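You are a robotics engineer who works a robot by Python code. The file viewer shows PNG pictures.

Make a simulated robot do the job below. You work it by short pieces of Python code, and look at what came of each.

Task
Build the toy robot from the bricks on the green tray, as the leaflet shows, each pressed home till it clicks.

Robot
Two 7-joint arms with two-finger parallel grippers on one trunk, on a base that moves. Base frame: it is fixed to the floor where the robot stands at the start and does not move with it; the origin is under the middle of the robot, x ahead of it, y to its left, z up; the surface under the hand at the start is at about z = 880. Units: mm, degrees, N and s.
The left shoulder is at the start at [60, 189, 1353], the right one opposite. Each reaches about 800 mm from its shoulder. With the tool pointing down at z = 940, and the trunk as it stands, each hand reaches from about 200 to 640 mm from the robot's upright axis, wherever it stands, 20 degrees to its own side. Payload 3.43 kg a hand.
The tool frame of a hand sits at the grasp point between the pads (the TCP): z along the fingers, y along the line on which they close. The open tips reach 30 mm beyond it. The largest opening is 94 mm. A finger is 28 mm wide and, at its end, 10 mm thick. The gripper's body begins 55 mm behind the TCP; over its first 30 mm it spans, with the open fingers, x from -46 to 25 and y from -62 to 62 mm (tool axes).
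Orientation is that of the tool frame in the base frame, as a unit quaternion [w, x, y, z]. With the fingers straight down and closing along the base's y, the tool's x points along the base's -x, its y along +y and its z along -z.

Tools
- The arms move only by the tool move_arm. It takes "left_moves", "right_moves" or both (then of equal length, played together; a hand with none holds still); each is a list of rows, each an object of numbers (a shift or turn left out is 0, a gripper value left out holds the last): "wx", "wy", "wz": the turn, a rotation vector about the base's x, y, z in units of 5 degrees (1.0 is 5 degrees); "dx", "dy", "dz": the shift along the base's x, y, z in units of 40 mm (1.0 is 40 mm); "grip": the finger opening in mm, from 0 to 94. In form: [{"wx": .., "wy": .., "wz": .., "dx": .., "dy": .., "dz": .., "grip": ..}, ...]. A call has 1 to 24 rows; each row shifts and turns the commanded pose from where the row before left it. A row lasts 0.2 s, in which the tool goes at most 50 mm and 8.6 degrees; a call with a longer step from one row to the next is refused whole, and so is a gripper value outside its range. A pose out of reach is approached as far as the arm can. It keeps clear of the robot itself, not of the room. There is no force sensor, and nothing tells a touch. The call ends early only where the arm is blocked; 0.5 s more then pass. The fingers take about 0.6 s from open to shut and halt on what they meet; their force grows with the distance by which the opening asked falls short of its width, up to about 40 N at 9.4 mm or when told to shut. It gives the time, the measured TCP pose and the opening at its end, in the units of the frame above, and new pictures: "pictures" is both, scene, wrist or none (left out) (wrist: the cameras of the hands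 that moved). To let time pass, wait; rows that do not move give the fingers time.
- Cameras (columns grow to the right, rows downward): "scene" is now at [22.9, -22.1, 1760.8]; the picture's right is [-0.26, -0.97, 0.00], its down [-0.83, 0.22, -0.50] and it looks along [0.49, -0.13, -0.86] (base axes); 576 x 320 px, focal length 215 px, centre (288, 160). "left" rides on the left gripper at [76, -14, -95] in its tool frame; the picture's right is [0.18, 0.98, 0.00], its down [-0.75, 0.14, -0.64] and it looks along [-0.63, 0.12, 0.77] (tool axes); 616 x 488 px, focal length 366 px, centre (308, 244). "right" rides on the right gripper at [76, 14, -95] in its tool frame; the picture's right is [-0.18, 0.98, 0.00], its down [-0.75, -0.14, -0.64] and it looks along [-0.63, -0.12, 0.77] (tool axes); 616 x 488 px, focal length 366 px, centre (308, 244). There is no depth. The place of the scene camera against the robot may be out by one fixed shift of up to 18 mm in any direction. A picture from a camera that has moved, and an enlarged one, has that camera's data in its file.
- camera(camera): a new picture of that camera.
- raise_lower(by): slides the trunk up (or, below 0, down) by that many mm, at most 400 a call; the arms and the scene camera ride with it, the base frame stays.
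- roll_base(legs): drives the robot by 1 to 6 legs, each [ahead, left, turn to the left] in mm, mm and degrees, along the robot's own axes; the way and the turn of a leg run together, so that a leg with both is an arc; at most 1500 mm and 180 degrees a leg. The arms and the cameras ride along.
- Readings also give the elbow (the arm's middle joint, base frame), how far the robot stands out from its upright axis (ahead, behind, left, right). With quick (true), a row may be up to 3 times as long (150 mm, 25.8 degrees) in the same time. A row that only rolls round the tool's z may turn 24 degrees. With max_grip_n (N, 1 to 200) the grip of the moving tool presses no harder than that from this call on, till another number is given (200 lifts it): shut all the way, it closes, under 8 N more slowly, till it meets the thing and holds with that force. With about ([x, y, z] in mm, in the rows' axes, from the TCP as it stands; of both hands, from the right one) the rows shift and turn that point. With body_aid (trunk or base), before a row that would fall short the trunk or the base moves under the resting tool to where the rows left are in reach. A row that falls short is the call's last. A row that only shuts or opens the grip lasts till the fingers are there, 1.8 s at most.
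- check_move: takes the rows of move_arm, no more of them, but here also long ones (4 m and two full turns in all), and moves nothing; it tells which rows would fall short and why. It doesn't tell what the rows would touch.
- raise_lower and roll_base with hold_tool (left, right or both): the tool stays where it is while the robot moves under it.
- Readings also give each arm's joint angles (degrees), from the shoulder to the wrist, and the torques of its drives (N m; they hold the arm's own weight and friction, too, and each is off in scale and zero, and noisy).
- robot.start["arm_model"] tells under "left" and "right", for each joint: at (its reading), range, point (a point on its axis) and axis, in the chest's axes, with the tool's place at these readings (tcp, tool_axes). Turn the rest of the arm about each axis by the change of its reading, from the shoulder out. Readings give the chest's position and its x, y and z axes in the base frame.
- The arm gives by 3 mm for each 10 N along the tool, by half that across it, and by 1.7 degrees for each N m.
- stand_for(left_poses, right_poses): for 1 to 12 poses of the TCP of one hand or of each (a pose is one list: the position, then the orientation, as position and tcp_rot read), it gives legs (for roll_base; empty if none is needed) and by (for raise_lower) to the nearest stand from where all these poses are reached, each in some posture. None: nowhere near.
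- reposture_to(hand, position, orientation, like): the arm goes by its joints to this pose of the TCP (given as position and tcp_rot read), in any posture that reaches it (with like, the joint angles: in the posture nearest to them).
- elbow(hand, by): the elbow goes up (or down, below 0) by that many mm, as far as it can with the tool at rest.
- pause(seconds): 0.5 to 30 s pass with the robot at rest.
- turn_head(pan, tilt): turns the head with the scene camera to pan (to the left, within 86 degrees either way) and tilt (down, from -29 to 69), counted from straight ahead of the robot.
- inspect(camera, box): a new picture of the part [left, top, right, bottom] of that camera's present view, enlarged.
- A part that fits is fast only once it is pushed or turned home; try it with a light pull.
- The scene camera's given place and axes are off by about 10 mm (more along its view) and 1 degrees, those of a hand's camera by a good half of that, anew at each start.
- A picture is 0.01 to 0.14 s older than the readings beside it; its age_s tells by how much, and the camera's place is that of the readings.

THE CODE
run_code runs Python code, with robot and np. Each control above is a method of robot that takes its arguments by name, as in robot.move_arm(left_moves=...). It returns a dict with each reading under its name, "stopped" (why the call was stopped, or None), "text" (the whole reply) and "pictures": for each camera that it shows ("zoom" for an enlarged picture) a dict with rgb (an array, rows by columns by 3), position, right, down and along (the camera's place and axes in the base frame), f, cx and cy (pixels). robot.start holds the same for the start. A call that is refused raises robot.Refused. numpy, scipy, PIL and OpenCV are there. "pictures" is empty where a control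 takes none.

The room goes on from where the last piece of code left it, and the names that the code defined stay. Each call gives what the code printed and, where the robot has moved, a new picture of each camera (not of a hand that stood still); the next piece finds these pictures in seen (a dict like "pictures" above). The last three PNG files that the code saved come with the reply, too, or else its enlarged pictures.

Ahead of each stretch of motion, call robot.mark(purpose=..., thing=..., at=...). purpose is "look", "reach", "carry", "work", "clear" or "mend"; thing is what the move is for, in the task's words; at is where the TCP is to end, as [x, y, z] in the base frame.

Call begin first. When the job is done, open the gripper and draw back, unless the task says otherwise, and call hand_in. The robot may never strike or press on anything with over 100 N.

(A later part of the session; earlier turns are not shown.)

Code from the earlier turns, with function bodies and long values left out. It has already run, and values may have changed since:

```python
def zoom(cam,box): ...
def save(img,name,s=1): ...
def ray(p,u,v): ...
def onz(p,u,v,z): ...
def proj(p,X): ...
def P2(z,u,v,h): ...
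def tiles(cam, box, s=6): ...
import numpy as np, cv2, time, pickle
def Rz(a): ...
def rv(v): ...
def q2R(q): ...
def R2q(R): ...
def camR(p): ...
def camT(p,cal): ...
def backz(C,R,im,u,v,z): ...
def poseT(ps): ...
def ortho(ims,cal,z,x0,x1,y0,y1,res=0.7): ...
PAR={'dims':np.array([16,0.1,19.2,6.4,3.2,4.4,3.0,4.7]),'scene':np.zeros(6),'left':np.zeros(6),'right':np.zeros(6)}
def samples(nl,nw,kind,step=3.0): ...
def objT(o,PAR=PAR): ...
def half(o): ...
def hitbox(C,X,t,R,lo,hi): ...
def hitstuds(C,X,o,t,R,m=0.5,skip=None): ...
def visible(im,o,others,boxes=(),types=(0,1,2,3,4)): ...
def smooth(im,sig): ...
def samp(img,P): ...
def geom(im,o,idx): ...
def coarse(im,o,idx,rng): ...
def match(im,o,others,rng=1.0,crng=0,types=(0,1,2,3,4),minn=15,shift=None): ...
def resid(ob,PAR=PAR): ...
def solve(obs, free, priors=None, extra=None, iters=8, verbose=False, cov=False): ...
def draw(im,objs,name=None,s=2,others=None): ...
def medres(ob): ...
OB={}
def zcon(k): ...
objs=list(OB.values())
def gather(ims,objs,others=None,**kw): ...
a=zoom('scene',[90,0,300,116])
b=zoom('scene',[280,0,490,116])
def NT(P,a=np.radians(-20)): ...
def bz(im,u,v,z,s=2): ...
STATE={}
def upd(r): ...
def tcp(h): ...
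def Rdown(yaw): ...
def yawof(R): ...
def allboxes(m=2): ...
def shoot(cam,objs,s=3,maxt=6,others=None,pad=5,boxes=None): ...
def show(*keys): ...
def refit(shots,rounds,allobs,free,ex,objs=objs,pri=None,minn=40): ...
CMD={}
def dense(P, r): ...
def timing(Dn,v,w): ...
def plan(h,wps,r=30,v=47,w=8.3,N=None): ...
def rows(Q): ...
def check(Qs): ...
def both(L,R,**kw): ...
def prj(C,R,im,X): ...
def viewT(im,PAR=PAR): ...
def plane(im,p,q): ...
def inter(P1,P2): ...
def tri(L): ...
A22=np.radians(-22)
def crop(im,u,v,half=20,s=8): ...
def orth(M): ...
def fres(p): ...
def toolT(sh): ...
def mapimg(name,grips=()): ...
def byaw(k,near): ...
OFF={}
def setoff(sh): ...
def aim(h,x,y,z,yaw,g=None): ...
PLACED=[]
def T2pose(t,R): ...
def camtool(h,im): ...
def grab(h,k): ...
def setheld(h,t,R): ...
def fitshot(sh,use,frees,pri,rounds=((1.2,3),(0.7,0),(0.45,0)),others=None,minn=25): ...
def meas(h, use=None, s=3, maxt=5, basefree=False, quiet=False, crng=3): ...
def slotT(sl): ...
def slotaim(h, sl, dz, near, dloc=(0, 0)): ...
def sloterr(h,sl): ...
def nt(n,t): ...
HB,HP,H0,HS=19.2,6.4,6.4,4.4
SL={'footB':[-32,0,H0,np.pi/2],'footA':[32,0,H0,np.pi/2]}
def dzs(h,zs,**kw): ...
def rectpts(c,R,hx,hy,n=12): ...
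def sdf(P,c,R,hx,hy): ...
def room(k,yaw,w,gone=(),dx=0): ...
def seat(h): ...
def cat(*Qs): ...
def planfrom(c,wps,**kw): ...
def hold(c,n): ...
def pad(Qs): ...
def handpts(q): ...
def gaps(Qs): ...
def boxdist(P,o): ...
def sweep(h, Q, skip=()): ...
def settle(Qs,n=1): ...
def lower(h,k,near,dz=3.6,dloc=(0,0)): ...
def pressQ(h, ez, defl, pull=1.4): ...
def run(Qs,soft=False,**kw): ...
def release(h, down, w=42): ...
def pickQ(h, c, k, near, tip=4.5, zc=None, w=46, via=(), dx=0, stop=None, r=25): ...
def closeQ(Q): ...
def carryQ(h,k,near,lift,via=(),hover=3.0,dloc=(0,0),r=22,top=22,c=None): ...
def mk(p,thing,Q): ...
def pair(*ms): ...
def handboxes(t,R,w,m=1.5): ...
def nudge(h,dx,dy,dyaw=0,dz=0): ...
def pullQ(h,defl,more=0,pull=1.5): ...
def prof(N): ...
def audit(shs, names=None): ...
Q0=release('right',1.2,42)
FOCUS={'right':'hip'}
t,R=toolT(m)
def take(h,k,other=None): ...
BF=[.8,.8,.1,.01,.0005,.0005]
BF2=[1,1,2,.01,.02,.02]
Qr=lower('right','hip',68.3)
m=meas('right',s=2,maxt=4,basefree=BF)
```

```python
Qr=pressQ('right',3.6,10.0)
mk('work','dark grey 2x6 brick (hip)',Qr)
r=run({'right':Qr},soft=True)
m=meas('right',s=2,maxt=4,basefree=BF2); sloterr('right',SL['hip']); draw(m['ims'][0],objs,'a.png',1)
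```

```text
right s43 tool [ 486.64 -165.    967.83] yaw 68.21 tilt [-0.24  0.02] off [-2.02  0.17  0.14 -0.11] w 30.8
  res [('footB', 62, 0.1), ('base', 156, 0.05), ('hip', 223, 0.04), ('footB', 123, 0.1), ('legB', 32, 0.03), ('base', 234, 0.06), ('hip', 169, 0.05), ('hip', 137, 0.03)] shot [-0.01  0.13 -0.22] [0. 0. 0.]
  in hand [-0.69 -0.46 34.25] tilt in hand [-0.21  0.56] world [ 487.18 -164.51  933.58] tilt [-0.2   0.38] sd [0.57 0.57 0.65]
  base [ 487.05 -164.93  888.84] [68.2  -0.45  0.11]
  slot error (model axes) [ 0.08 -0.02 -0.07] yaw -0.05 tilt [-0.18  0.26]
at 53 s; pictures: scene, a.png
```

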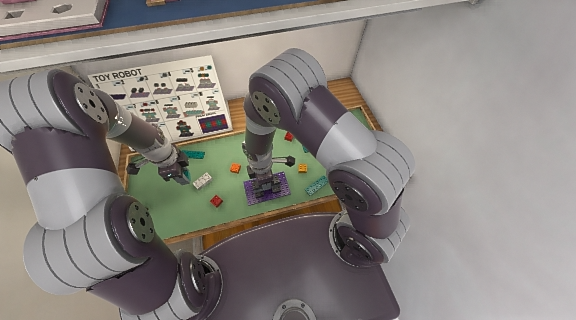

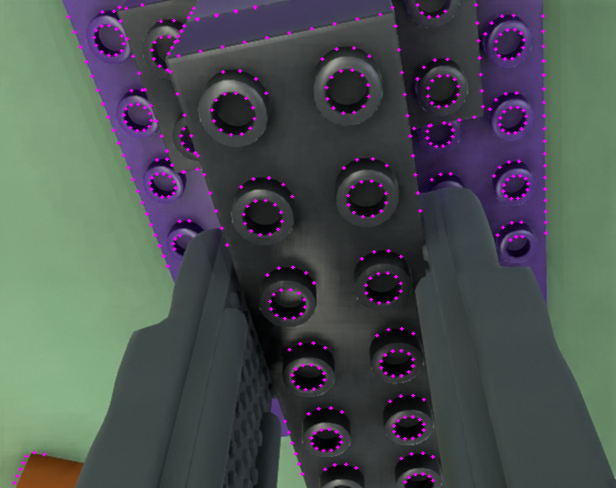

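```python
OFF['right']=np.array([-1.3,0.4,0.5,-0.1]); OFF['left']=np.array([0.3,-1.6,-0.8,0.])
PAR['base'][:2]+=[0.7,-0.3]
Q0=release('right',1.6,42)
Qr=cat(Q0,pickQ('right',Q0[-1],'yellow',51,zc=1000,w=42,via=[[*nt(545,-95),995,55]],r=22))
Ql=cat(hold(CMD['left'],4),carryQ('left','tealA',-111.7,None,via=[[*nt(545,160),1015]],top=22,r=40))
Q=settle({'left':Ql,'right':Qr},0)
print(check(Q),gaps(Q)); sweep('left',Q['left']); sweep('right',Q['right'],skip=['yellow'])
mk('carry','teal 2x2 brick (left of the belt)',Ql)
r=run(Q); show()
m=meas('left',s=2,maxt=4,basefree=BF); sloterr('left',SL['tealA'])
FOCUS['right']='yellow'; m2=meas('right',s=2,maxt=3,basefree=False,use=[k for k in OB if k not in PLACED+['base']]); t,R=toolT(m2); print((PAR['yellow'][:3]-t)@R); 
save(np.hstack([draw(m['full'],objs,s=1),m2['full']['rgb']]),'a.png')
```

```text
every row is in reach [155, 155, 155, 157, 191, 209, 209, 202, 177, 147, 111, 83, 79, 77]
left white:60 white:60 white:60 white:60 white:60 white:62 white:65 redB:68 hip:45 hip:25 hip:23 hip:9 hip:3
right hip:-1 hip:-1 hip:5 hip:6 hip:13 hip:20 hip:51 plateC:42 plateC:38 plateC:38 plateC:38 plateC:38 plateC:38
left [ 500.4 -135.   993.6] yaw -111.76 tilt [ 0.16 -0.03] w 30.8 j [-32.7, 21.0, 31.1, 109.7, -0.5, 18.0, -56.8] elbow [429.9, -38.0, 1446.8]
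right [ 467.6 -319.4  921.2] yaw 50.67 tilt [-0.15  0.05] w 41.9 j [-3.7, 29.6, 38.8, 103.5, -0.5, 8.3, -68.3] elbow [399.5, -296.4, 1390.4]
t 57.3 base [184.0, -25.0, -21.6] chest [186.5, -26.1, 1225.5]
left s44 tool [ 499.47 -135.53  992.26] yaw -111.71 tilt [ 0.13 -0.07] off [ 0.17 -1.62 -1.2   0.15] w 30.8
  res [('tealA', 94, 0.05), ('footA', 104, 0.07), ('legA', 37, 0.05), ('base', 293, 0.07), ('hip', 48, 0.07), ('tealA', 67, 0.05), ('neck', 54, 0.05), ('yellow', 28, 0.05), ('base', 46, 0.07), ('hip', 59, 0.03), ('tealA', 57, 0.04), ('footA', 55, 0.09), ('orangeA', 65, 0.04), ('neck', 49, 0.03), ('base', 188, 0.09), ('tealA', 77, 0.05), ('footA', 104, 0.07), ('legA', 35, 0.05), ('base', 297, 0.08), ('hip', 37, 0.11)] shot [ 1.34 -1.95 -1.  ] [-0.04 -0.09  0.01]
  in hand [ 0.11 -0.04 34.03] tilt in hand [-0.12  0.35] world [ 499.55 -135.45  958.23] tilt [ 0.15 -0.18] sd [0.11 0.1  0.14]
  base [ 487.46 -165.6   887.23] [68.19 -0.01 -0.  ]
  slot error (model axes) [ 0.47 -0.03  7.  ] yaw 0.03 tilt [-0.12 -0.2 ]
right s45 tool [ 466.7  -321.37  921.54] yaw 50.77 tilt [-0.29  0.06] off [-0.95 -0.4   0.38 -0.07] w 41.9
  res [('yellow', 123, 0.06), ('redC', 87, 0.04), ('plateB', 116, 0.04), ('yellow', 62, 0.04), ('yellow', 52, 0.09), ('plateC', 100, 0.05)] shot [ 0.88 -1.84  0.48] [ 0.   -0.02 -0.07]
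[-0.48171626  0.61036535 34.3772491 ]
at 57 s; pictures: scene, right, left, a.png
```

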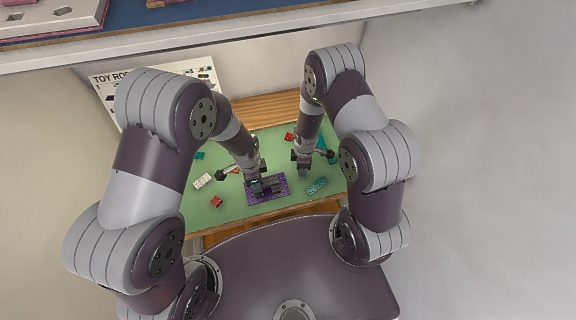

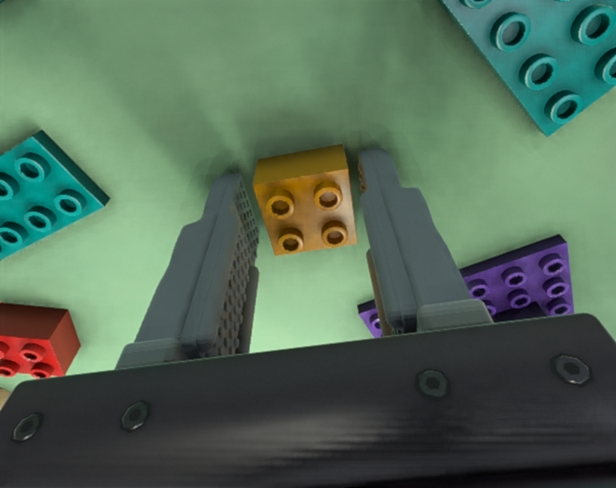

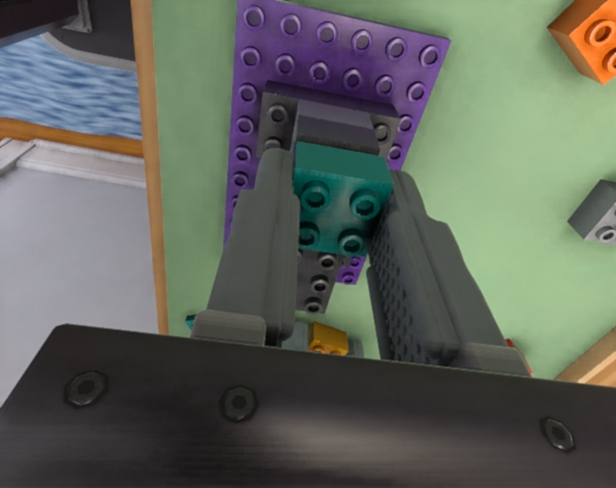

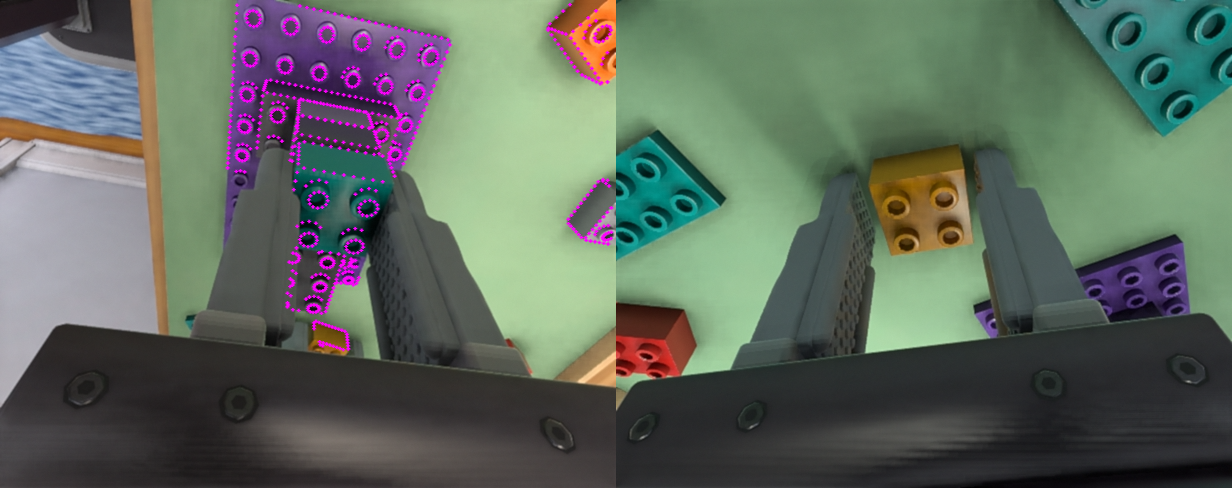

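```python
Ql=lower('left','tealA',-111.7); c=CMD['right']; Qr=np.array([c,[*c[:4],0]])
mk('work','teal 2x2 brick (left of the belt)',Ql)
r=run({'left':Ql,'right':Qr}); grab('right','yellow'); FOCUS={}
m2=meas('right',s=2,maxt=2)
m=meas('left',s=2,maxt=4,basefree=BF); e,dy,tl=sloterr('left',SL['tealA'])
draw(m['ims'][0],objs,'a.png',1)
```

```text
right s46 tool [ 466.64 -321.57  921.75] yaw 50.92 tilt [-0.33  0.15] off [-1.02 -0.6   0.59  0.07] w 31.0
  res [('yellow', 101, 0.06), ('yellow', 47, 0.07), ('plateC', 26, 0.04), ('base', 145, 0.04)] shot [ 1.   -1.94  0.45] [ 0.02 -0.05  0.02]
  in hand [-0.61 -0.29 33.37] tilt in hand [ 0.18 -0.  ] world [ 467.06 -321.19  888.37] tilt [ 0.22 -0.3 ] sd [0.12 0.16 0.23]
left s47 tool [ 499.21 -135.81  989.27] yaw -111.71 tilt [0.13 0.01] off [ 0.04 -1.42 -0.8   0.17] w 30.8
  res [('tealA', 97, 0.04), ('footA', 106, 0.07), ('legA', 36, 0.04), ('base', 298, 0.08), ('hip', 42, 0.11), ('tealA', 75, 0.05), ('footA', 55, 0.1), ('neck', 45, 0.05), ('base', 125, 0.09), ('hip', 84, 0.05), ('tealA', 62, 0.04), ('footA', 53, 0.09), ('orangeA', 58, 0.04), ('neck', 37, 0.04), ('base', 188, 0.08), ('hip', 25, 0.09), ('tealA', 80, 0.04), ('footA', 105, 0.08), ('legA', 34, 0.05), ('base', 281, 0.08), ('hip', 36, 0.14)] shot [ 0.29 -0.44 -0.59] [ 0.01 -0.02 -0.02]
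  in hand [ 0.14 -0.05 33.99] tilt in hand [-0.1   0.35] world [ 499.29 -135.65  955.28] tilt [ 0.15 -0.24] sd [0.1  0.11 0.15]
  base [ 487.43 -165.61  887.21] [68.2  -0.01 -0.01]
  slot error (model axes) [0.22 0.1  4.08] yaw 0.03 tilt [-0.17 -0.24]
at 58 s; pictures: scene, right, left, a.png
```

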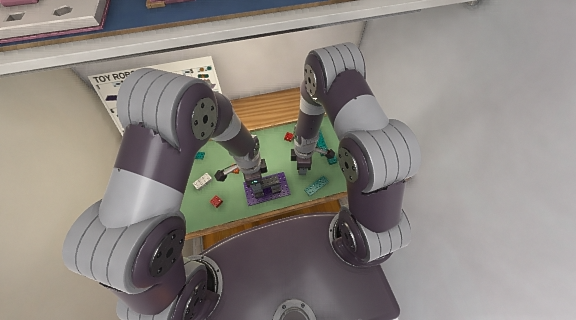

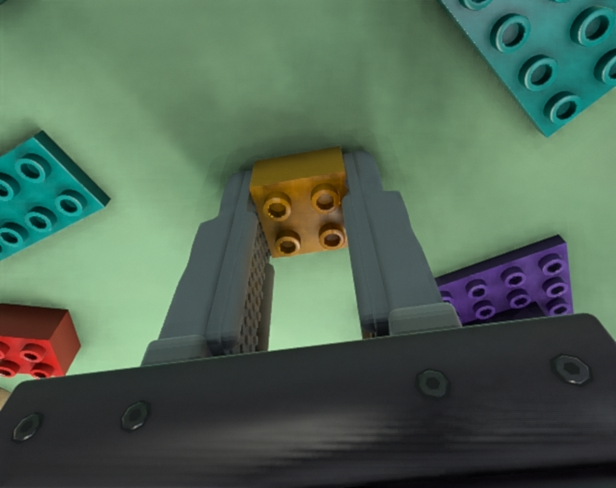

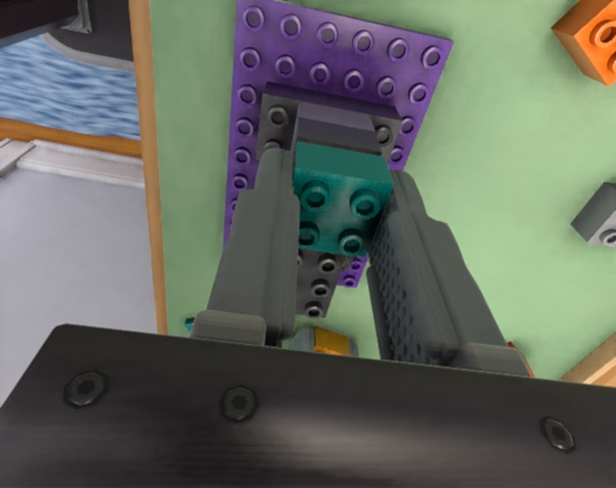

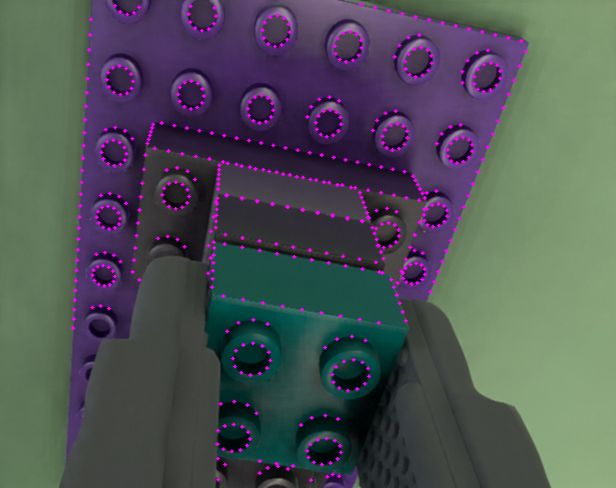

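```python
Ql=pressQ('left',e[2],8.0)
mk('work','teal 2x2 brick (left of the belt)',Ql)
r=run({'left':Ql},soft=True)
m=meas('left',s=2,maxt=4,basefree=BF2); e,dy,tl=sloterr('left',SL['tealA']); draw(m['ims'][0],objs,'a.png',1)
```

```text
left s48 tool [ 500.13 -136.02  986.36] yaw -111.74 tilt [ 0.1  -0.02] off [ 0.96 -1.63 -1.03  0.15] w 30.8
  res [('tealA', 99, 0.05), ('footA', 104, 0.06), ('legA', 37, 0.04), ('base', 293, 0.08), ('hip', 40, 0.11), ('tealA', 76, 0.05), ('neck', 40, 0.02), ('base', 56, 0.07), ('hip', 78, 0.05), ('tealA', 63, 0.05), ('footA', 55, 0.09), ('orangeA', 54, 0.04), ('neck', 30, 0.03), ('base', 186, 0.08), ('tealA', 82, 0.05), ('footA', 104, 0.08), ('legA', 36, 0.05), ('base', 273, 0.08), ('hip', 35, 0.09)] shot [ 1.08 -1.1  -2.05] [ 0.07 -0.    0.04]
  in hand [ 0.17 -0.09 33.97] tilt in hand [-0.15  0.43] world [ 500.17 -135.85  952.39] tilt [ 0.23 -0.28] sd [0.14 0.12 0.25]
  base [ 488.42 -165.6   888.57] [68.22 -0.01 -0.05]
  slot error (model axes) [ 0.    0.07 -0.19] yaw -0.09 tilt [-0.16 -0.37]
at 60 s; pictures: scene, left, a.png
```

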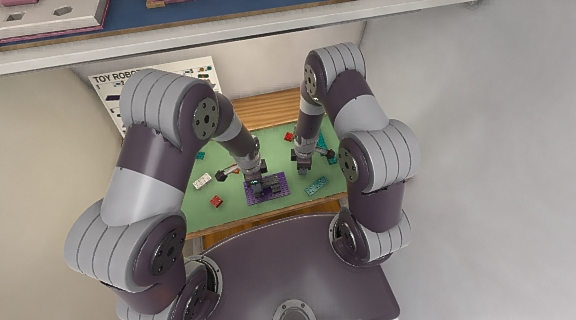

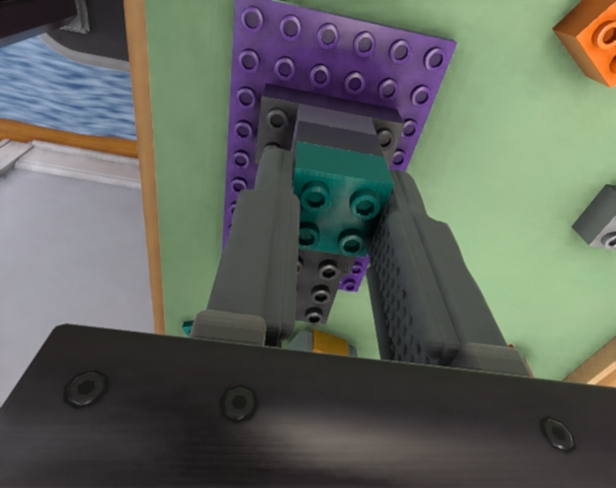

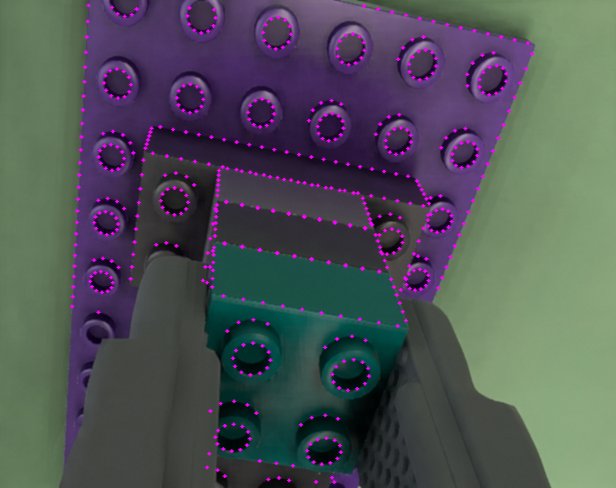

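```python
OFF['right']=np.array([-1.3,0.2,0.4,-0.05]); OFF['left']=np.array([0.4,-1.6,-0.9,0.1])
Q0=release('left',1.4,42)
Ql=cat(Q0,pickQ('left',Q0[-1],'redA',-147,zc=1018,w=42,via=[[*nt(530,300),1005,-130]],r=28))
c=CMD['right']
Qr=cat(hold(c,3),carryQ('right','yellow',68.2,1000,dloc=(-2.5,0),top=22,r=45))
Q=settle({'left':Ql,'right':Qr},0)
print(check(Q),gaps(Q)); sweep('left',Q['left'],skip=['redA']); sweep('right',Q['right'])
print([NT(p,A22) for p in handpts(Ql[-1])[0]])
```

```text
every row is in reach [76, 75, 75, 81, 119, 152, 168, 176, 182, 191, 224, 265, 306, 327, 328, 328]
left tealA:-1 tealA:-1 tealA:5 tealA:6 tealA:27 tealA:68 redB:67 white:66 white:64 white:68 white:87 white:116 tealB:129 tealB:127 tealB:123
right plateC:41 plateC:41 plateC:41 plateC:42 plateC:48 hip:52 hip:23 hip:20 tealA:11 tealA:3 tealA:3 tealA:3 tealA:3 tealA:3 tealA:3
[array([548., 476., 903.]), array([548., 476., 943.]), array([571., 448., 998.]), array([514., 488., 998.]), array([ 571.,  448., 1033.]), array([ 514.,  488., 1033.]), array([ 548.,  476., 1083.]), array([ 548.,  476., 1128.]), array([ 595.,  543., 1023.]), array([ 574.,  513., 1043.])]
at 60 s; pictures: scene
```

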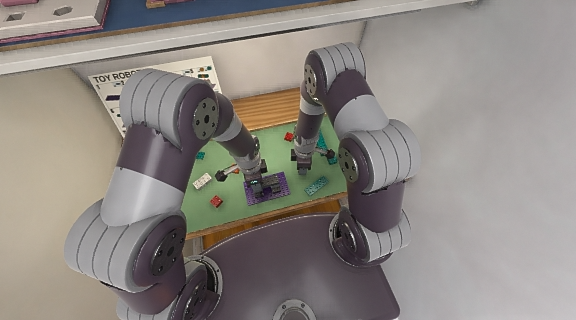

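```python
print('left wall',NT(bz(a,572,636,880),A22),NT(bz(a,628,505,880),A22),'right wall',NT(bz(b,642,527,880),A22))
Ql=cat(Q0,pickQ('left',Q0[-1],'redA',-57,zc=1018,w=42,via=[[*nt(530,300),1005,-80]],r=28))
Q=settle({'left':Ql,'right':Qr},0)
print(check(Q),gaps(Q))
assert NT(bz(a,572,636,880),A22)[1]>565
mk('carry','yellow 2x2 brick (middle of the belt)',Qr)
r=run(Q); show()
FOCUS={'left':'redA'}; m2=meas('left',s=2,maxt=2); t,R=toolT(m2); print((PAR['redA'][:3]-t)@R)
m=meas('right',s=2,maxt=4,basefree=BF); sloterr('right',SL['yellow'])
save(np.hstack([draw(m['ims'][0],objs,s=1),m2['full']['rgb']]),'a.png')
```

```text
left wall [747. 576. 880.] [928. 573. 880.] right wall [1006. -533.  880.]
every row is in reach [76, 75, 75, 82, 119, 150, 161, 165, 171, 184, 218, 259, 299, 320, 321, 322]
left [687.2 234.3 921.6] yaw -56.87 tilt [0.05 0.1 ] w 42.0 j [37.4, 40.2, 29.5, 90.2, -0.3, 19.9, -72.2] elbow [562.5, 198.5, 1369.1]
right [ 487.1 -168.2  992.9] yaw 68.40 tilt [-0.38  0.16] w 30.9 j [-31.4, 19.4, 33.6, 108.3, 0.4, 18.9, -58.9] elbow [370.4, -190.1, 1445.0]
t 64.4 base [184.0, -25.0, -21.6] chest [186.5, -24.6, 1225.8]
left s49 tool [687.14 233.68 921.49] yaw -56.76 tilt [0.08 0.1 ] off [ 0.58 -2.1  -1.07  0.13] w 42.0
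  res [('redA', 120, 0.03)] shot [ 0.19 -0.57 -1.29] [-0.    0.01 -0.  ]
[ 0.49775533  0.04736391 34.33778397]
right s50 tool [ 486.48 -169.62  992.67] yaw 68.32 tilt [-0.4   0.14] off [-1.81 -1.04  1.13  0.03] w 30.9
  res [('footB', 122, 0.12), ('legB', 32, 0.06), ('yellow', 100, 0.03), ('base', 239, 0.07), ('hip', 114, 0.06), ('neck', 65, 0.05), ('footB', 68, 0.11), ('yellow', 41, 0.03), ('base', 136, 0.07), ('hip', 72, 0.05), ('tealA', 72, 0.03), ('redB', 37, 0.05), ('yellow', 76, 0.05)] shot [-0.38 -0.85 -1.4 ] [ 0.08 -0.08 -0.05]
  in hand [-0.6  -0.37 33.35] tilt in hand [0.2  0.18] world [ 486.82 -169.11  959.32] tilt [ 0.16 -0.25] sd [0.15 0.14 0.15]
  base [ 488.62 -166.07  887.15] [68.27 -0.03  0.03]
  slot error (model axes) [-3.54  0.57  8.17] yaw -0.07 tilt [-0.21 -0.22]
at 64 s; pictures: scene, right, left, a.png
```

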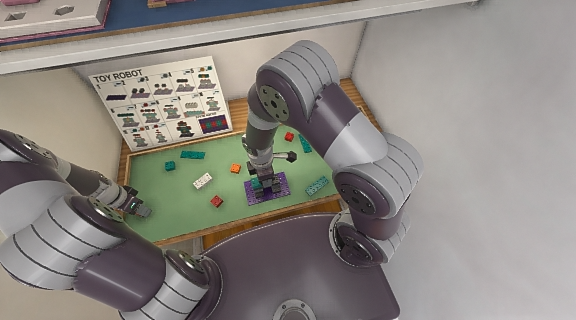

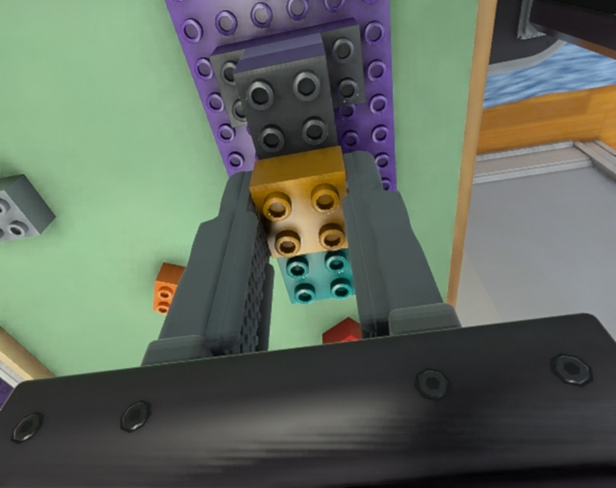

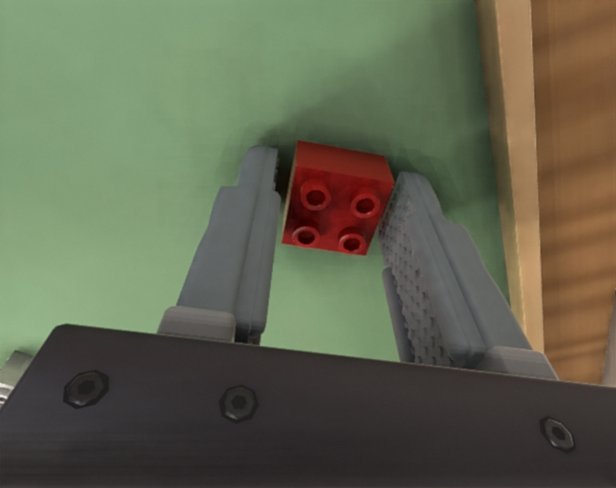

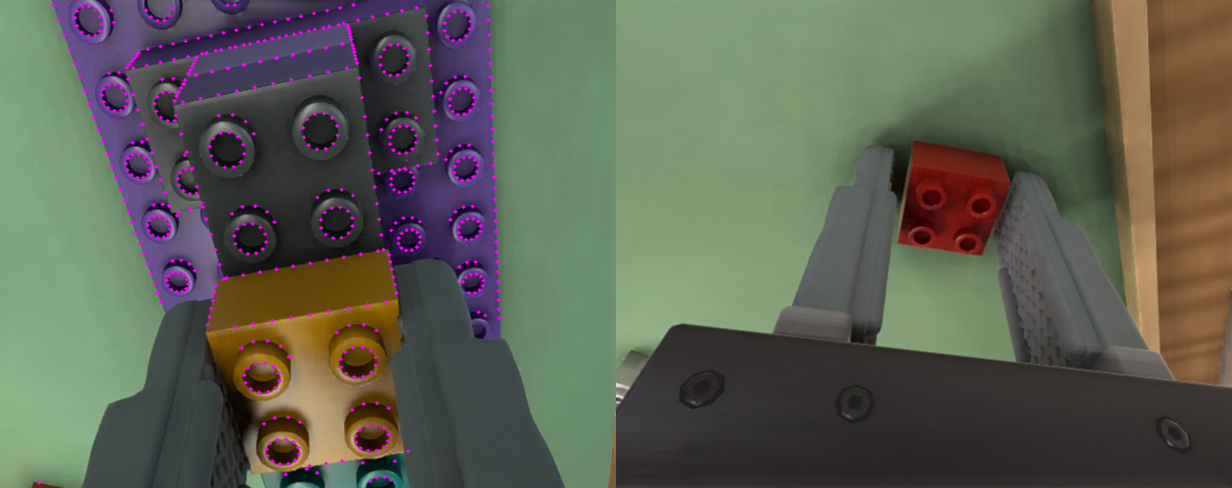

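```python
def lower(h,k,near,dz=3.6,dloc=(0,0)):
    c=CMD[h]; g1=np.array([*slotaim(h,SL[k],HS+1.5,near,dloc)[:4],0]); g2=np.array([*slotaim(h,SL[k],dz,near,dloc)[:4],0])
    if np.linalg.norm((g1-c)[:2])>1.5: return np.array([c,c+(g1-c)*0.75,g1,g2])
    return np.array([c,g1,g2])
Qr=lower('right','yellow',68.2,dloc=(-0.15,0)); c=CMD['left']; Ql=np.array([c,[*c[:4],0]])
mk('work','yellow 2x2 brick (middle of the belt)',Qr)
r=run({'left':Ql,'right':Qr}); grab('left','redA'); FOCUS={}
m2=meas('left',s=2,maxt=2)
m=meas('right',s=2,maxt=4,basefree=BF); e,dy,tl=sloterr('right',SL['yellow'])
draw(m['ims'][0],objs,'a.png',1)
```

```text
left s51 tool [685.74 234.17 922.37] yaw -56.78 tilt [-0.1  -0.01] off [-0.82 -1.61 -0.19  0.11] w 31.0
  res [('redA', 91, 0.04)] shot [ 0.    0.02 -0.04] [ 0. -0.  0.]
  in hand [ 0.14 -0.04 33.8 ] tilt in hand [0.15 0.26] world [685.56 234.27 888.57] tilt [0.23 0.27] sd [0.72 0.7  0.71]
right s52 tool [ 488.08 -166.53  987.85] yaw 68.33 tilt [-0.35  0.12] off [-1.76 -0.97  0.89 -0.03] w 30.9
  res [('footB', 111, 0.11), ('legB', 32, 0.05), ('yellow', 96, 0.04), ('base', 222, 0.08), ('hip', 115, 0.07), ('tealA', 72, 0.04), ('yellow', 82, 0.04), ('neck', 52, 0.07), ('footB', 64, 0.11), ('yellow', 38, 0.03), ('base', 127, 0.07), ('hip', 73, 0.06)] shot [ 1.14 -0.35 -0.13] [ 0.1  -0.05 -0.01]
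  in hand [-0.64 -0.48 33.39] tilt in hand [0.23 0.46] world [ 488.56 -166.04  954.46] tilt [-0.16 -0.17] sd [0.21 0.2  0.17]
  base [ 488.47 -166.19  887.18] [68.23 -0.02 -0.  ]
  slot error (model axes) [ 0.14 -0.04  3.28] yaw -0.13 tilt [-0.23  0.08]
at 65 s; pictures: scene, right, left, a.png
```

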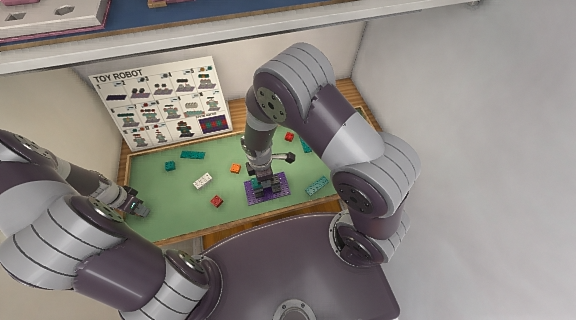

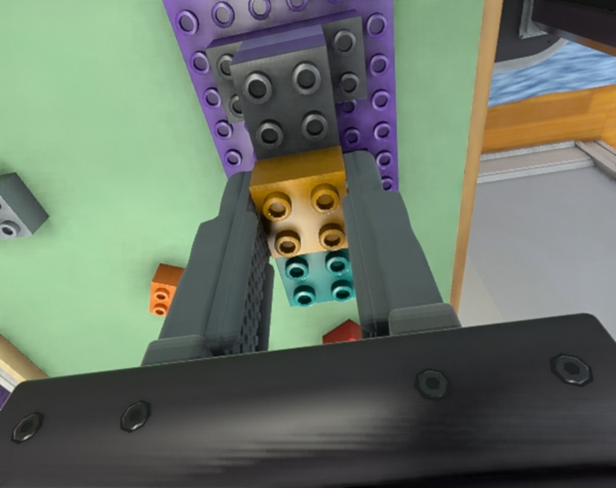

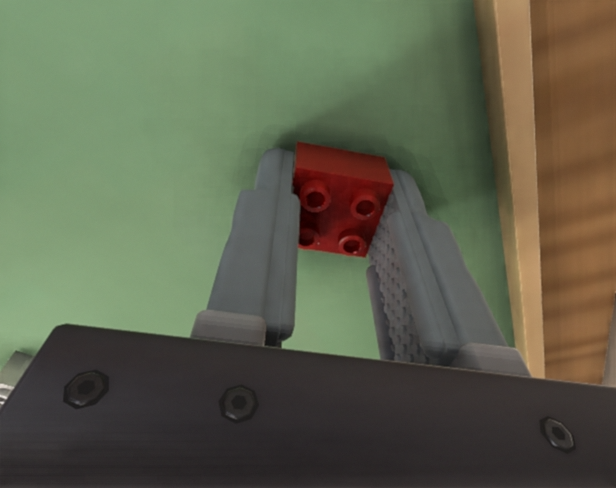

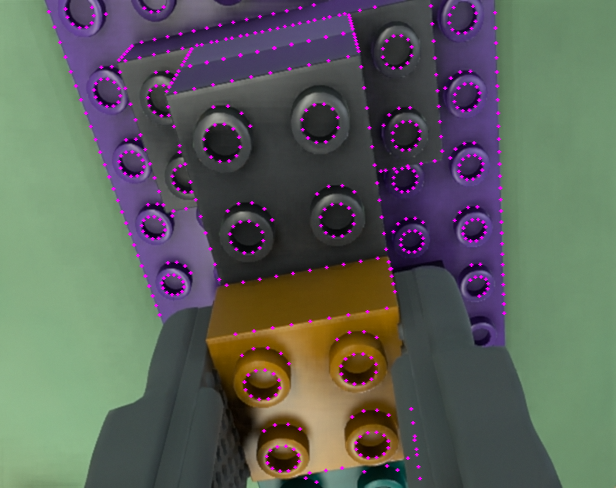

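```python
Qr=pressQ('right',e[2],8.0)
OFF['left']=np.array([0.4,-1.7,-0.9,0.1])
c=CMD['left']; Ql=plan('left',[[c[0],c[1],962],[*nt(525,310),1040,-111.7]],r=22,v=43)
print(check({'left':Ql}),gaps({'left':Ql,'right':Qr})); sweep('left',Ql)
mk('work','yellow 2x2 brick (middle of the belt)',Qr)
r=run({'left':Ql,'right':Qr},soft=True)
m=meas('right',s=2,maxt=4,basefree=BF2); e,dy,tl=sloterr('right',SL['yellow']); draw(m['ims'][0],objs,'a.png',1)
```

```text
every row is in reach [318, 317, 301, 280, 261, 241, 221, 202, 187, 178, 175]
left white:138 tealB:142 tealB:135 white:128 white:116 white:105 white:100 white:99 white:100 white:101
right s53 tool [ 487.38 -166.33  985.93] yaw 68.32 tilt [-0.38  0.04] off [-2.47 -0.77  0.84 -0.04] w 30.9
  res [('footB', 113, 0.11), ('legB', 32, 0.03), ('yellow', 102, 0.04), ('base', 224, 0.07), ('hip', 115, 0.07), ('tealA', 78, 0.05), ('yellow', 88, 0.04), ('neck', 45, 0.05), ('footB', 64, 0.1), ('yellow', 40, 0.03), ('base', 130, 0.07), ('hip', 72, 0.08), ('footB', 126, 0.1), ('legB', 32, 0.05), ('yellow', 84, 0.03), ('base', 227, 0.09), ('hip', 115, 0.08)] shot [ 1.07 -1.01  0.15] [-0.04 -0.05 -0.03]
  in hand [-0.67 -0.38 33.41] tilt in hand [0.25 0.18] world [ 487.75 -165.83  952.51] tilt [ 0.12 -0.2 ] sd [0.36 0.2  0.35]
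  base [ 487.67 -165.96  888.67] [68.23  0.03  0.06]
  slot error (model axes) [ 0.15  0.04 -0.16] yaw -0.01 tilt [-0.14 -0.12]
at 68 s; pictures: scene, left, a.png
```

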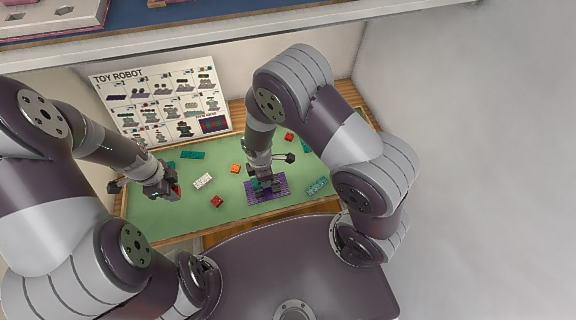

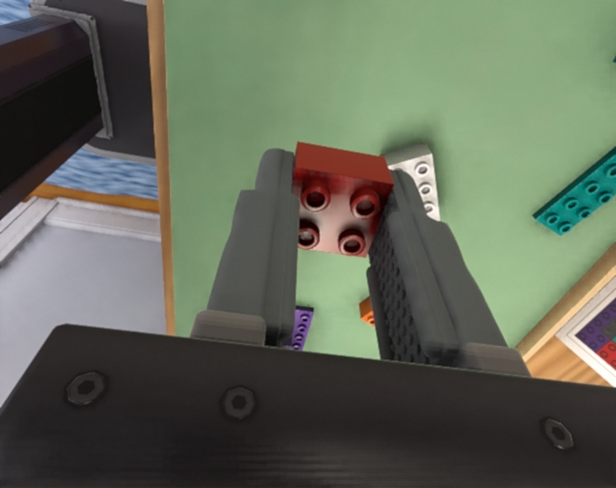

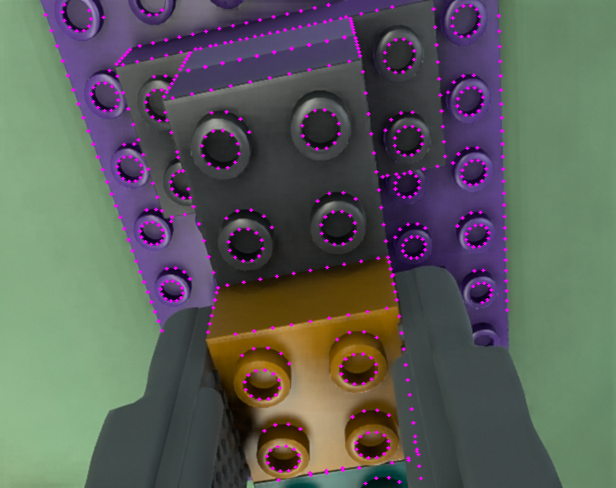

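```python
OFF['right']=np.array([-1.5,-0.3,0.7,-0.05])
Q0=release('right',1.5,42)
Qr=cat(Q0,pickQ('right',Q0[-1],'tealC',-19,zc=1018,w=42,via=[[*nt(530,-90),1015,38]],r=24))
print(check({'right':Qr}),gaps({'right':Qr})); sweep('right',Qr,skip=['tealC'])
mk('reach','teal 2x2 brick (right of the belt)',Qr)
r=run({'right':Qr}); show()
FOCUS={'right':'tealC'}; m=meas('right',s=2,maxt=3); t,R=toolT(m); print((PAR['tealC'][:3]-t)@R); pair(m)
```

```text
every row is in reach [175, 175, 175, 174, 203, 232, 260, 285, 306, 327, 348, 369, 392, 415, 433, 435, 436]
right yellow:-1 yellow:-1 yellow:4 yellow:6 yellow:15 hip:32 hip:43 hip:61 plateC:76 beam:63 beam:47 beam:40 beam:34 beam:19 beam:18 beam:18
left [ 603.6   88.9 1039.1] yaw -111.60 tilt [0.25 0.03] w 31.0 j [14.2, 9.9, 30.5, 116.9, 0.0, 22.5, -104.2] elbow [466.6, 107.8, 1480.8]
right [ 424.3 -440.3  922.5] yaw -19.34 tilt [-0.07  0.25] w 41.6 j [19.1, 31.8, 37.1, 99.2, 0.5, 12.0, -21.9] elbow [356.9, -381.8, 1385.9]
t 72.3 base [184.0, -25.0, -21.6] chest [187.2, -26.5, 1226.3]
right s54 tool [ 424.26 -441.27  922.02] yaw -19.25 tilt [-0.09  0.29] off [-1.77 -0.59  1.06  0.06] w 41.6
  res [('tealC', 111, 0.05), ('plateB', 28, 0.05), ('beam', 82, 0.05), ('tealC', 71, 0.04)] shot [-0.87 -0.34 -0.09] [ 0.03 -0.05 -0.05]
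[-0.27057699  0.21926758 34.86053764]
at 72 s; pictures: scene, right, a.png
```

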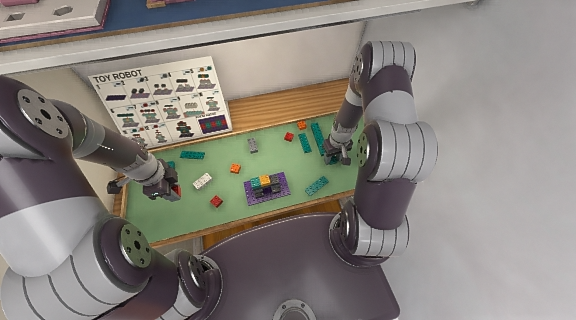

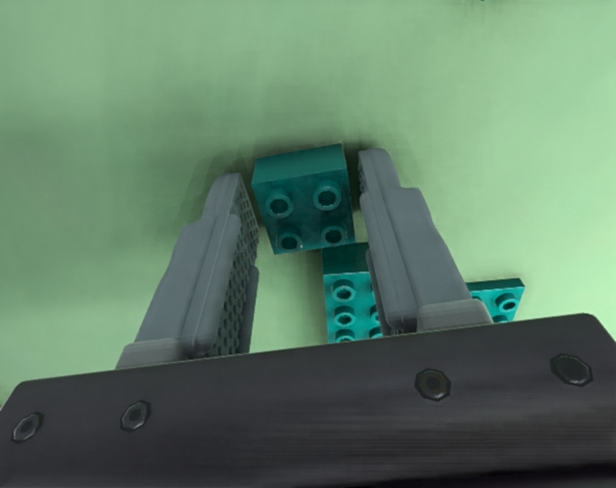

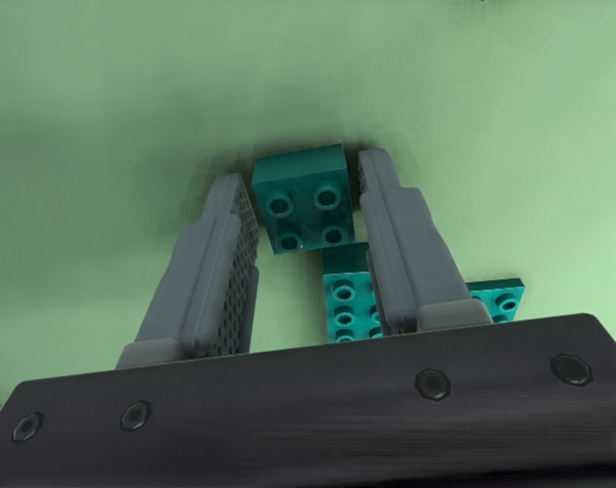

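```python
m=take('right','tealC')
OFF['right']=np.array([-1.8,-0.7,0.9,-0.05])
Qr=carryQ('right','tealC',68.2,965,via=[[*nt(528,-60),1013,62]],dloc=(-2.5,0),top=20,r=24)
print(check({'right':Qr}),gaps({'right':Qr})); sweep('right',Qr)
mk('carry','teal 2x2 brick (right of the belt)',Qr)
r=run({'right':Qr})
m=meas('right',s=2,maxt=4,basefree=BF); sloterr('right',SL['tealC'])
Qr=lower('right','tealC',68.2,dloc=(-0.2,0)); draw(m['ims'][0],objs,'a.png',1)
```

```text
right s55 tool [ 424.3  -441.02  921.29] yaw -19.26 tilt [-0.21  0.37] off [-1.74 -0.34  0.33  0.05] w 31.1
  res [('tealC', 91, 0.05), ('plateB', 46, 0.04), ('beam', 62, 0.04), ('tealC', 58, 0.05)] shot [-0.53 -0.72  0.08] [ 0.02 -0.01 -0.02]
  in hand [-0.59 -0.36 34.47] tilt in hand [ 0.3  -0.11] world [ 424.6  -441.33  886.81] tilt [-0.1  -0.37] sd [0.18 0.15 0.22]
every row is in reach [436, 433, 416, 398, 380, 363, 347, 331, 316, 301, 286, 272, 245, 214, 207, 208]
right beam:14 beam:15 beam:29 beam:35 beam:42 beam:53 plateC:64 plateC:69 hip:70 hip:56 hip:42 hip:26 yellow:12 yellow:3 yellow:3
right s56 tool [ 475.75 -198.07  991.93] yaw 68.23 tilt [-0.   -0.01] off [-0.37 -0.36 -0.2  -0.25] w 31.1
  res [('footB', 108, 0.1), ('legB', 33, 0.08), ('tealC', 100, 0.05), ('base', 338, 0.1), ('hip', 35, 0.15), ('tealA', 38, 0.04), ('neck', 110, 0.06), ('tealC', 59, 0.06), ('yellow', 40, 0.03), ('tealA', 82, 0.04), ('tealC', 75, 0.07), ('yellow', 73, 0.04), ('neck', 146, 0.06), ('tealC', 51, 0.05), ('yellow', 30, 0.05), ('base', 38, 0.06)] shot [ 0.22 -1.7  -0.15] [ 0.05 -0.03 -0.04]
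  in hand [-0.37 -0.35 34.18] tilt in hand [0.29 0.05] world [ 476.21 -197.86  957.76] tilt [-0.15 -0.24] sd [0.19 0.19 0.15]
  base [ 488.08 -165.72  887.16] [68.15 -0.02  0.01]
  slot error (model axes) [-2.27 -0.94  6.58] yaw -0.09 tilt [-0.3   0.06]
at 77 s; pictures: scene, right, a.png
```

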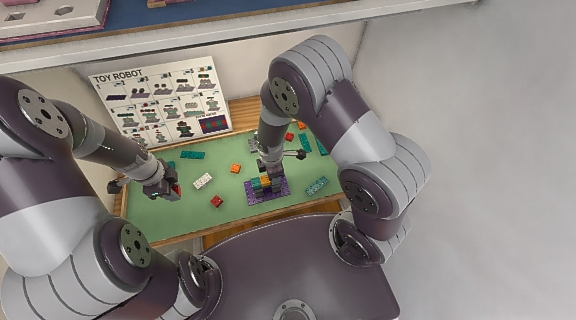

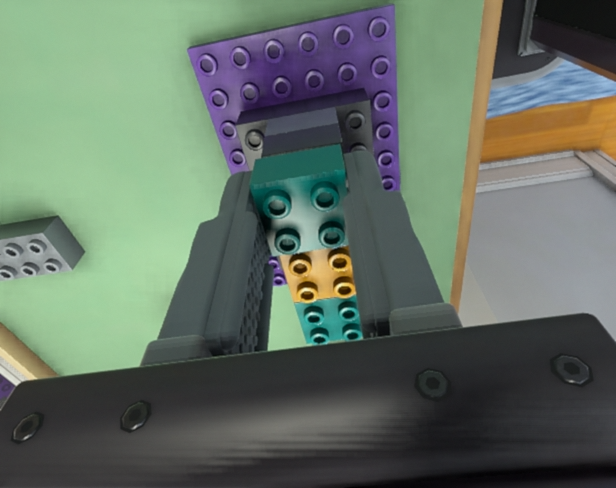

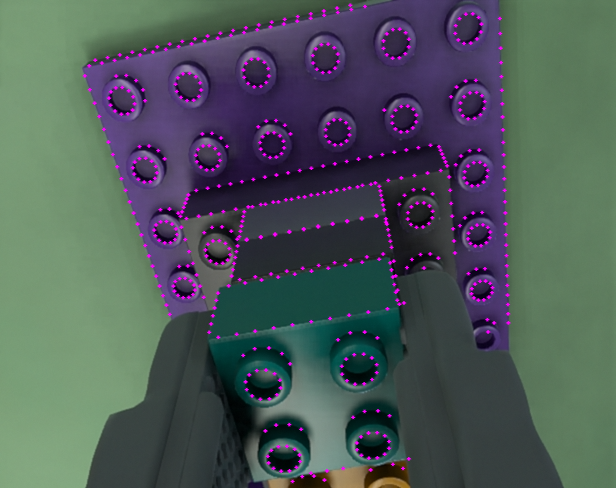

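```python
mk('work','teal 2x2 brick (right of the belt)',Qr)
r=run({'right':Qr})
m=meas('right',s=2,maxt=4,basefree=BF); e,dy,tl=sloterr('right',SL['tealC']); draw(m['ims'][0],objs,'a.png',1)
```

```text
right s57 tool [ 474.95 -196.61  989.39] yaw 68.24 tilt [0.   0.04] off [-1.07 -1.17  0.24 -0.33] w 31.1
  res [('footB', 107, 0.1), ('legB', 33, 0.05), ('tealC', 104, 0.06), ('base', 329, 0.1), ('hip', 32, 0.1), ('neck', 116, 0.06), ('tealC', 46, 0.06), ('yellow', 40, 0.04), ('tealA', 66, 0.05), ('tealC', 77, 0.06), ('yellow', 75, 0.05), ('footB', 107, 0.08), ('legB', 33, 0.04), ('tealC', 87, 0.06), ('base', 342, 0.09), ('hip', 32, 0.12)] shot [ 0.94 -0.83 -0.45] [ 0.1  -0.09 -0.03]
  in hand [-0.37 -0.43 34.19] tilt in hand [0.3  0.26] world [ 475.49 -196.41  955.2 ] tilt [-0.36 -0.22] sd [0.21 0.21 0.15]
  base [ 488.02 -165.75  887.18] [68.14 -0.02  0.01]
  slot error (model axes) [-1.15  0.22  4.  ] yaw -0.13 tilt [-0.36  0.25]
at 78 s; pictures: scene, a.png
```

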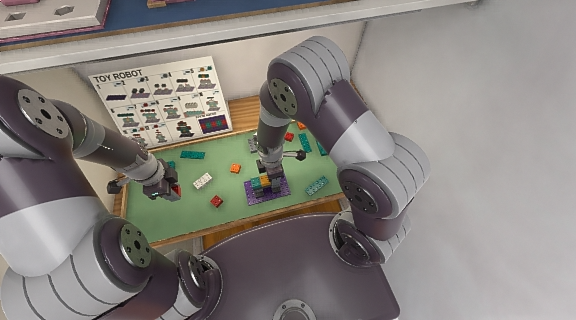

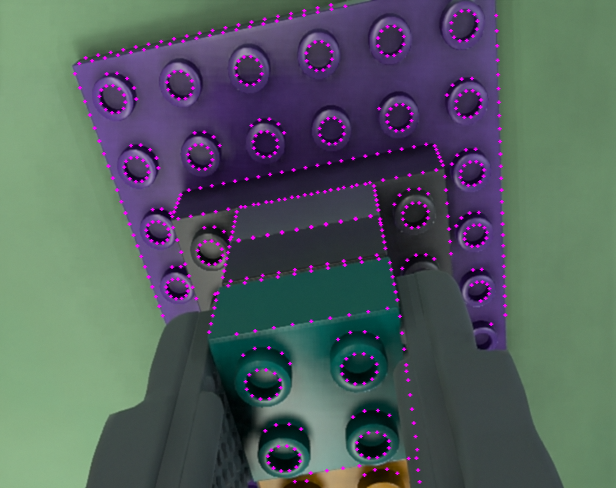

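```python
def pressN(h,e,dy,defl,gain=0.9,pull=1.4):
    c0=CMD[h].copy()
    if np.hypot(e[0],e[1])>0.45 or abs(dy)>0.6:
        c1=nudge(h,-e[0]*gain,-e[1]*gain,-dy if abs(dy)>0.3 else 0); CMD[h]=c1
        Q=np.vstack([c0,c1,c1+[0,0,-0.5,0,0],pressQ(h,e[2],defl,pull)[1:]]); CMD[h]=c0; return Q
    return pressQ(h,e[2],defl,pull)
Qr=pressN('right',e,dy,8.0)
mk('work','teal 2x2 brick (right of the belt)',Qr)
r=run({'right':Qr},soft=True)
m=meas('right',s=2,maxt=4,basefree=BF2); e,dy,tl=sloterr('right',SL['tealC']); draw(m['ims'][0],objs,'a.png',1)
```

```text
right s58 tool [ 475.72 -195.71  986.86] yaw 68.70 tilt [-0.18 -0.12] off [-0.87 -1.16  0.31  0.13] w 31.1
  res [('footB', 105, 0.09), ('legB', 33, 0.05), ('tealC', 101, 0.06), ('base', 330, 0.09), ('hip', 33, 0.06), ('neck', 106, 0.05), ('tealC', 47, 0.05), ('yellow', 43, 0.03), ('tealA', 55, 0.06), ('tealC', 75, 0.07), ('yellow', 82, 0.04), ('footB', 105, 0.09), ('legB', 33, 0.05), ('tealC', 85, 0.07), ('base', 347, 0.09), ('hip', 33, 0.06)] shot [ 0.64 -0.7  -0.08] [-0.02 -0.02 -0.03]
  in hand [-0.29 -0.42 34.19] tilt in hand [0.1 0.2] world [ 476.11 -195.67  952.67] tilt [-0.04  0.1 ] sd [0.34 0.21 0.34]
  base [ 487.77 -166.    888.7 ] [68.33 -0.1   0.14]
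  slot error (model axes) [-0.04 -0.02 -0.11] yaw 0.07 tilt [-0.07  0.17]
at 80 s; pictures: scene, a.png
```

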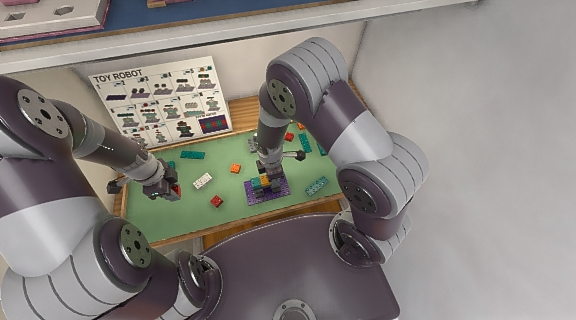

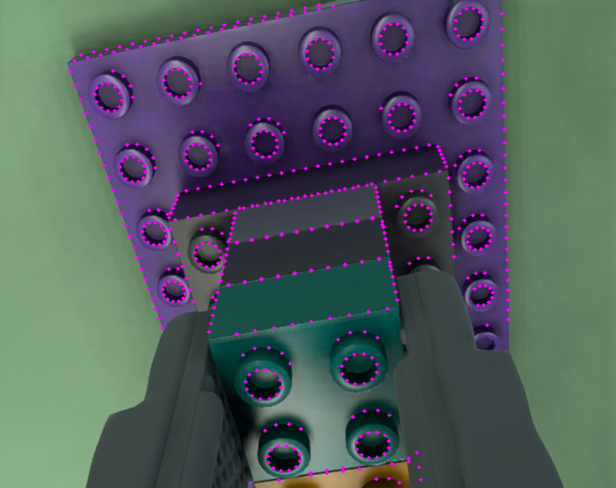

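```python
OFF['right']=np.array([-1.2,-0.6,0.8,-0.05])
Q0=release('right',1.5,42)
Qr=cat(Q0,pickQ('right',Q0[-1],'beam',-25,zc=1018,w=42,via=[[*nt(555,-85),1010,38]],r=24))
print(check({'right':Qr}),gaps({'right':Qr})); sweep('right',Qr,skip=['beam'])
mk('reach','teal 2x10 brick (arms)',Qr)
r=run({'right':Qr}); show()
FOCUS={'right':'beam'}; m=meas('right',s=2,maxt=3); t,R=toolT(m); print((PAR['beam'][:3]-t)@R)
scs=shoot('scene',[OB[k] for k in ['base']+PLACED],6,1,others=objs); save(scs['ims'][0]['rgb'],'a.png',2)
```

```text
every row is in reach [206, 206, 206, 205, 226, 244, 262, 279, 295, 311, 330, 349, 371, 393, 417, 434, 437, 438]
right tealC:-1 tealC:-1 tealC:5 tealC:5 tealC:11 tealC:15 tealC:31 tealC:50 tealC:70 plateB:64 plateB:59 plateB:53 plateB:47 plateB:41 plateB:26 plateB:17 plateB:17
left [ 602.4   89.  1038.8] yaw -111.60 tilt [0.25 0.03] w 31.0 j [14.2, 9.8, 30.5, 116.9, 0.1, 22.5, -104.2] elbow [465.4, 107.8, 1481.1]
right [ 534.2 -468.8  921.6] yaw -24.71 tilt [-0.11  0.02] w 42.3 j [12.5, 46.5, 26.5, 78.6, 0.0, 28.6, -9.3] elbow [400.7, -378.4, 1352.0]
t 84.8 base [184.0, -25.0, -21.6] chest [186.8, -25.5, 1225.1]
right s59 tool [ 533.39 -468.94  921.38] yaw -24.77 tilt [-0.05  0.17] off [ 0.31 -0.1   0.52  0.28] w 42.3
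  res [('beam', 229, 0.05), ('redC', 26, 0.06), ('plateB', 227, 0.05), ('beam', 70, 0.06), ('plateB', 75, 0.04), ('beam', 184, 0.05)] shot [ 0.15 -0.48  0.66] [0.1  0.   0.01]
[ 1.09159852 -1.16923209 34.21883537]
at 85 s; pictures: scene, right, a.png
```

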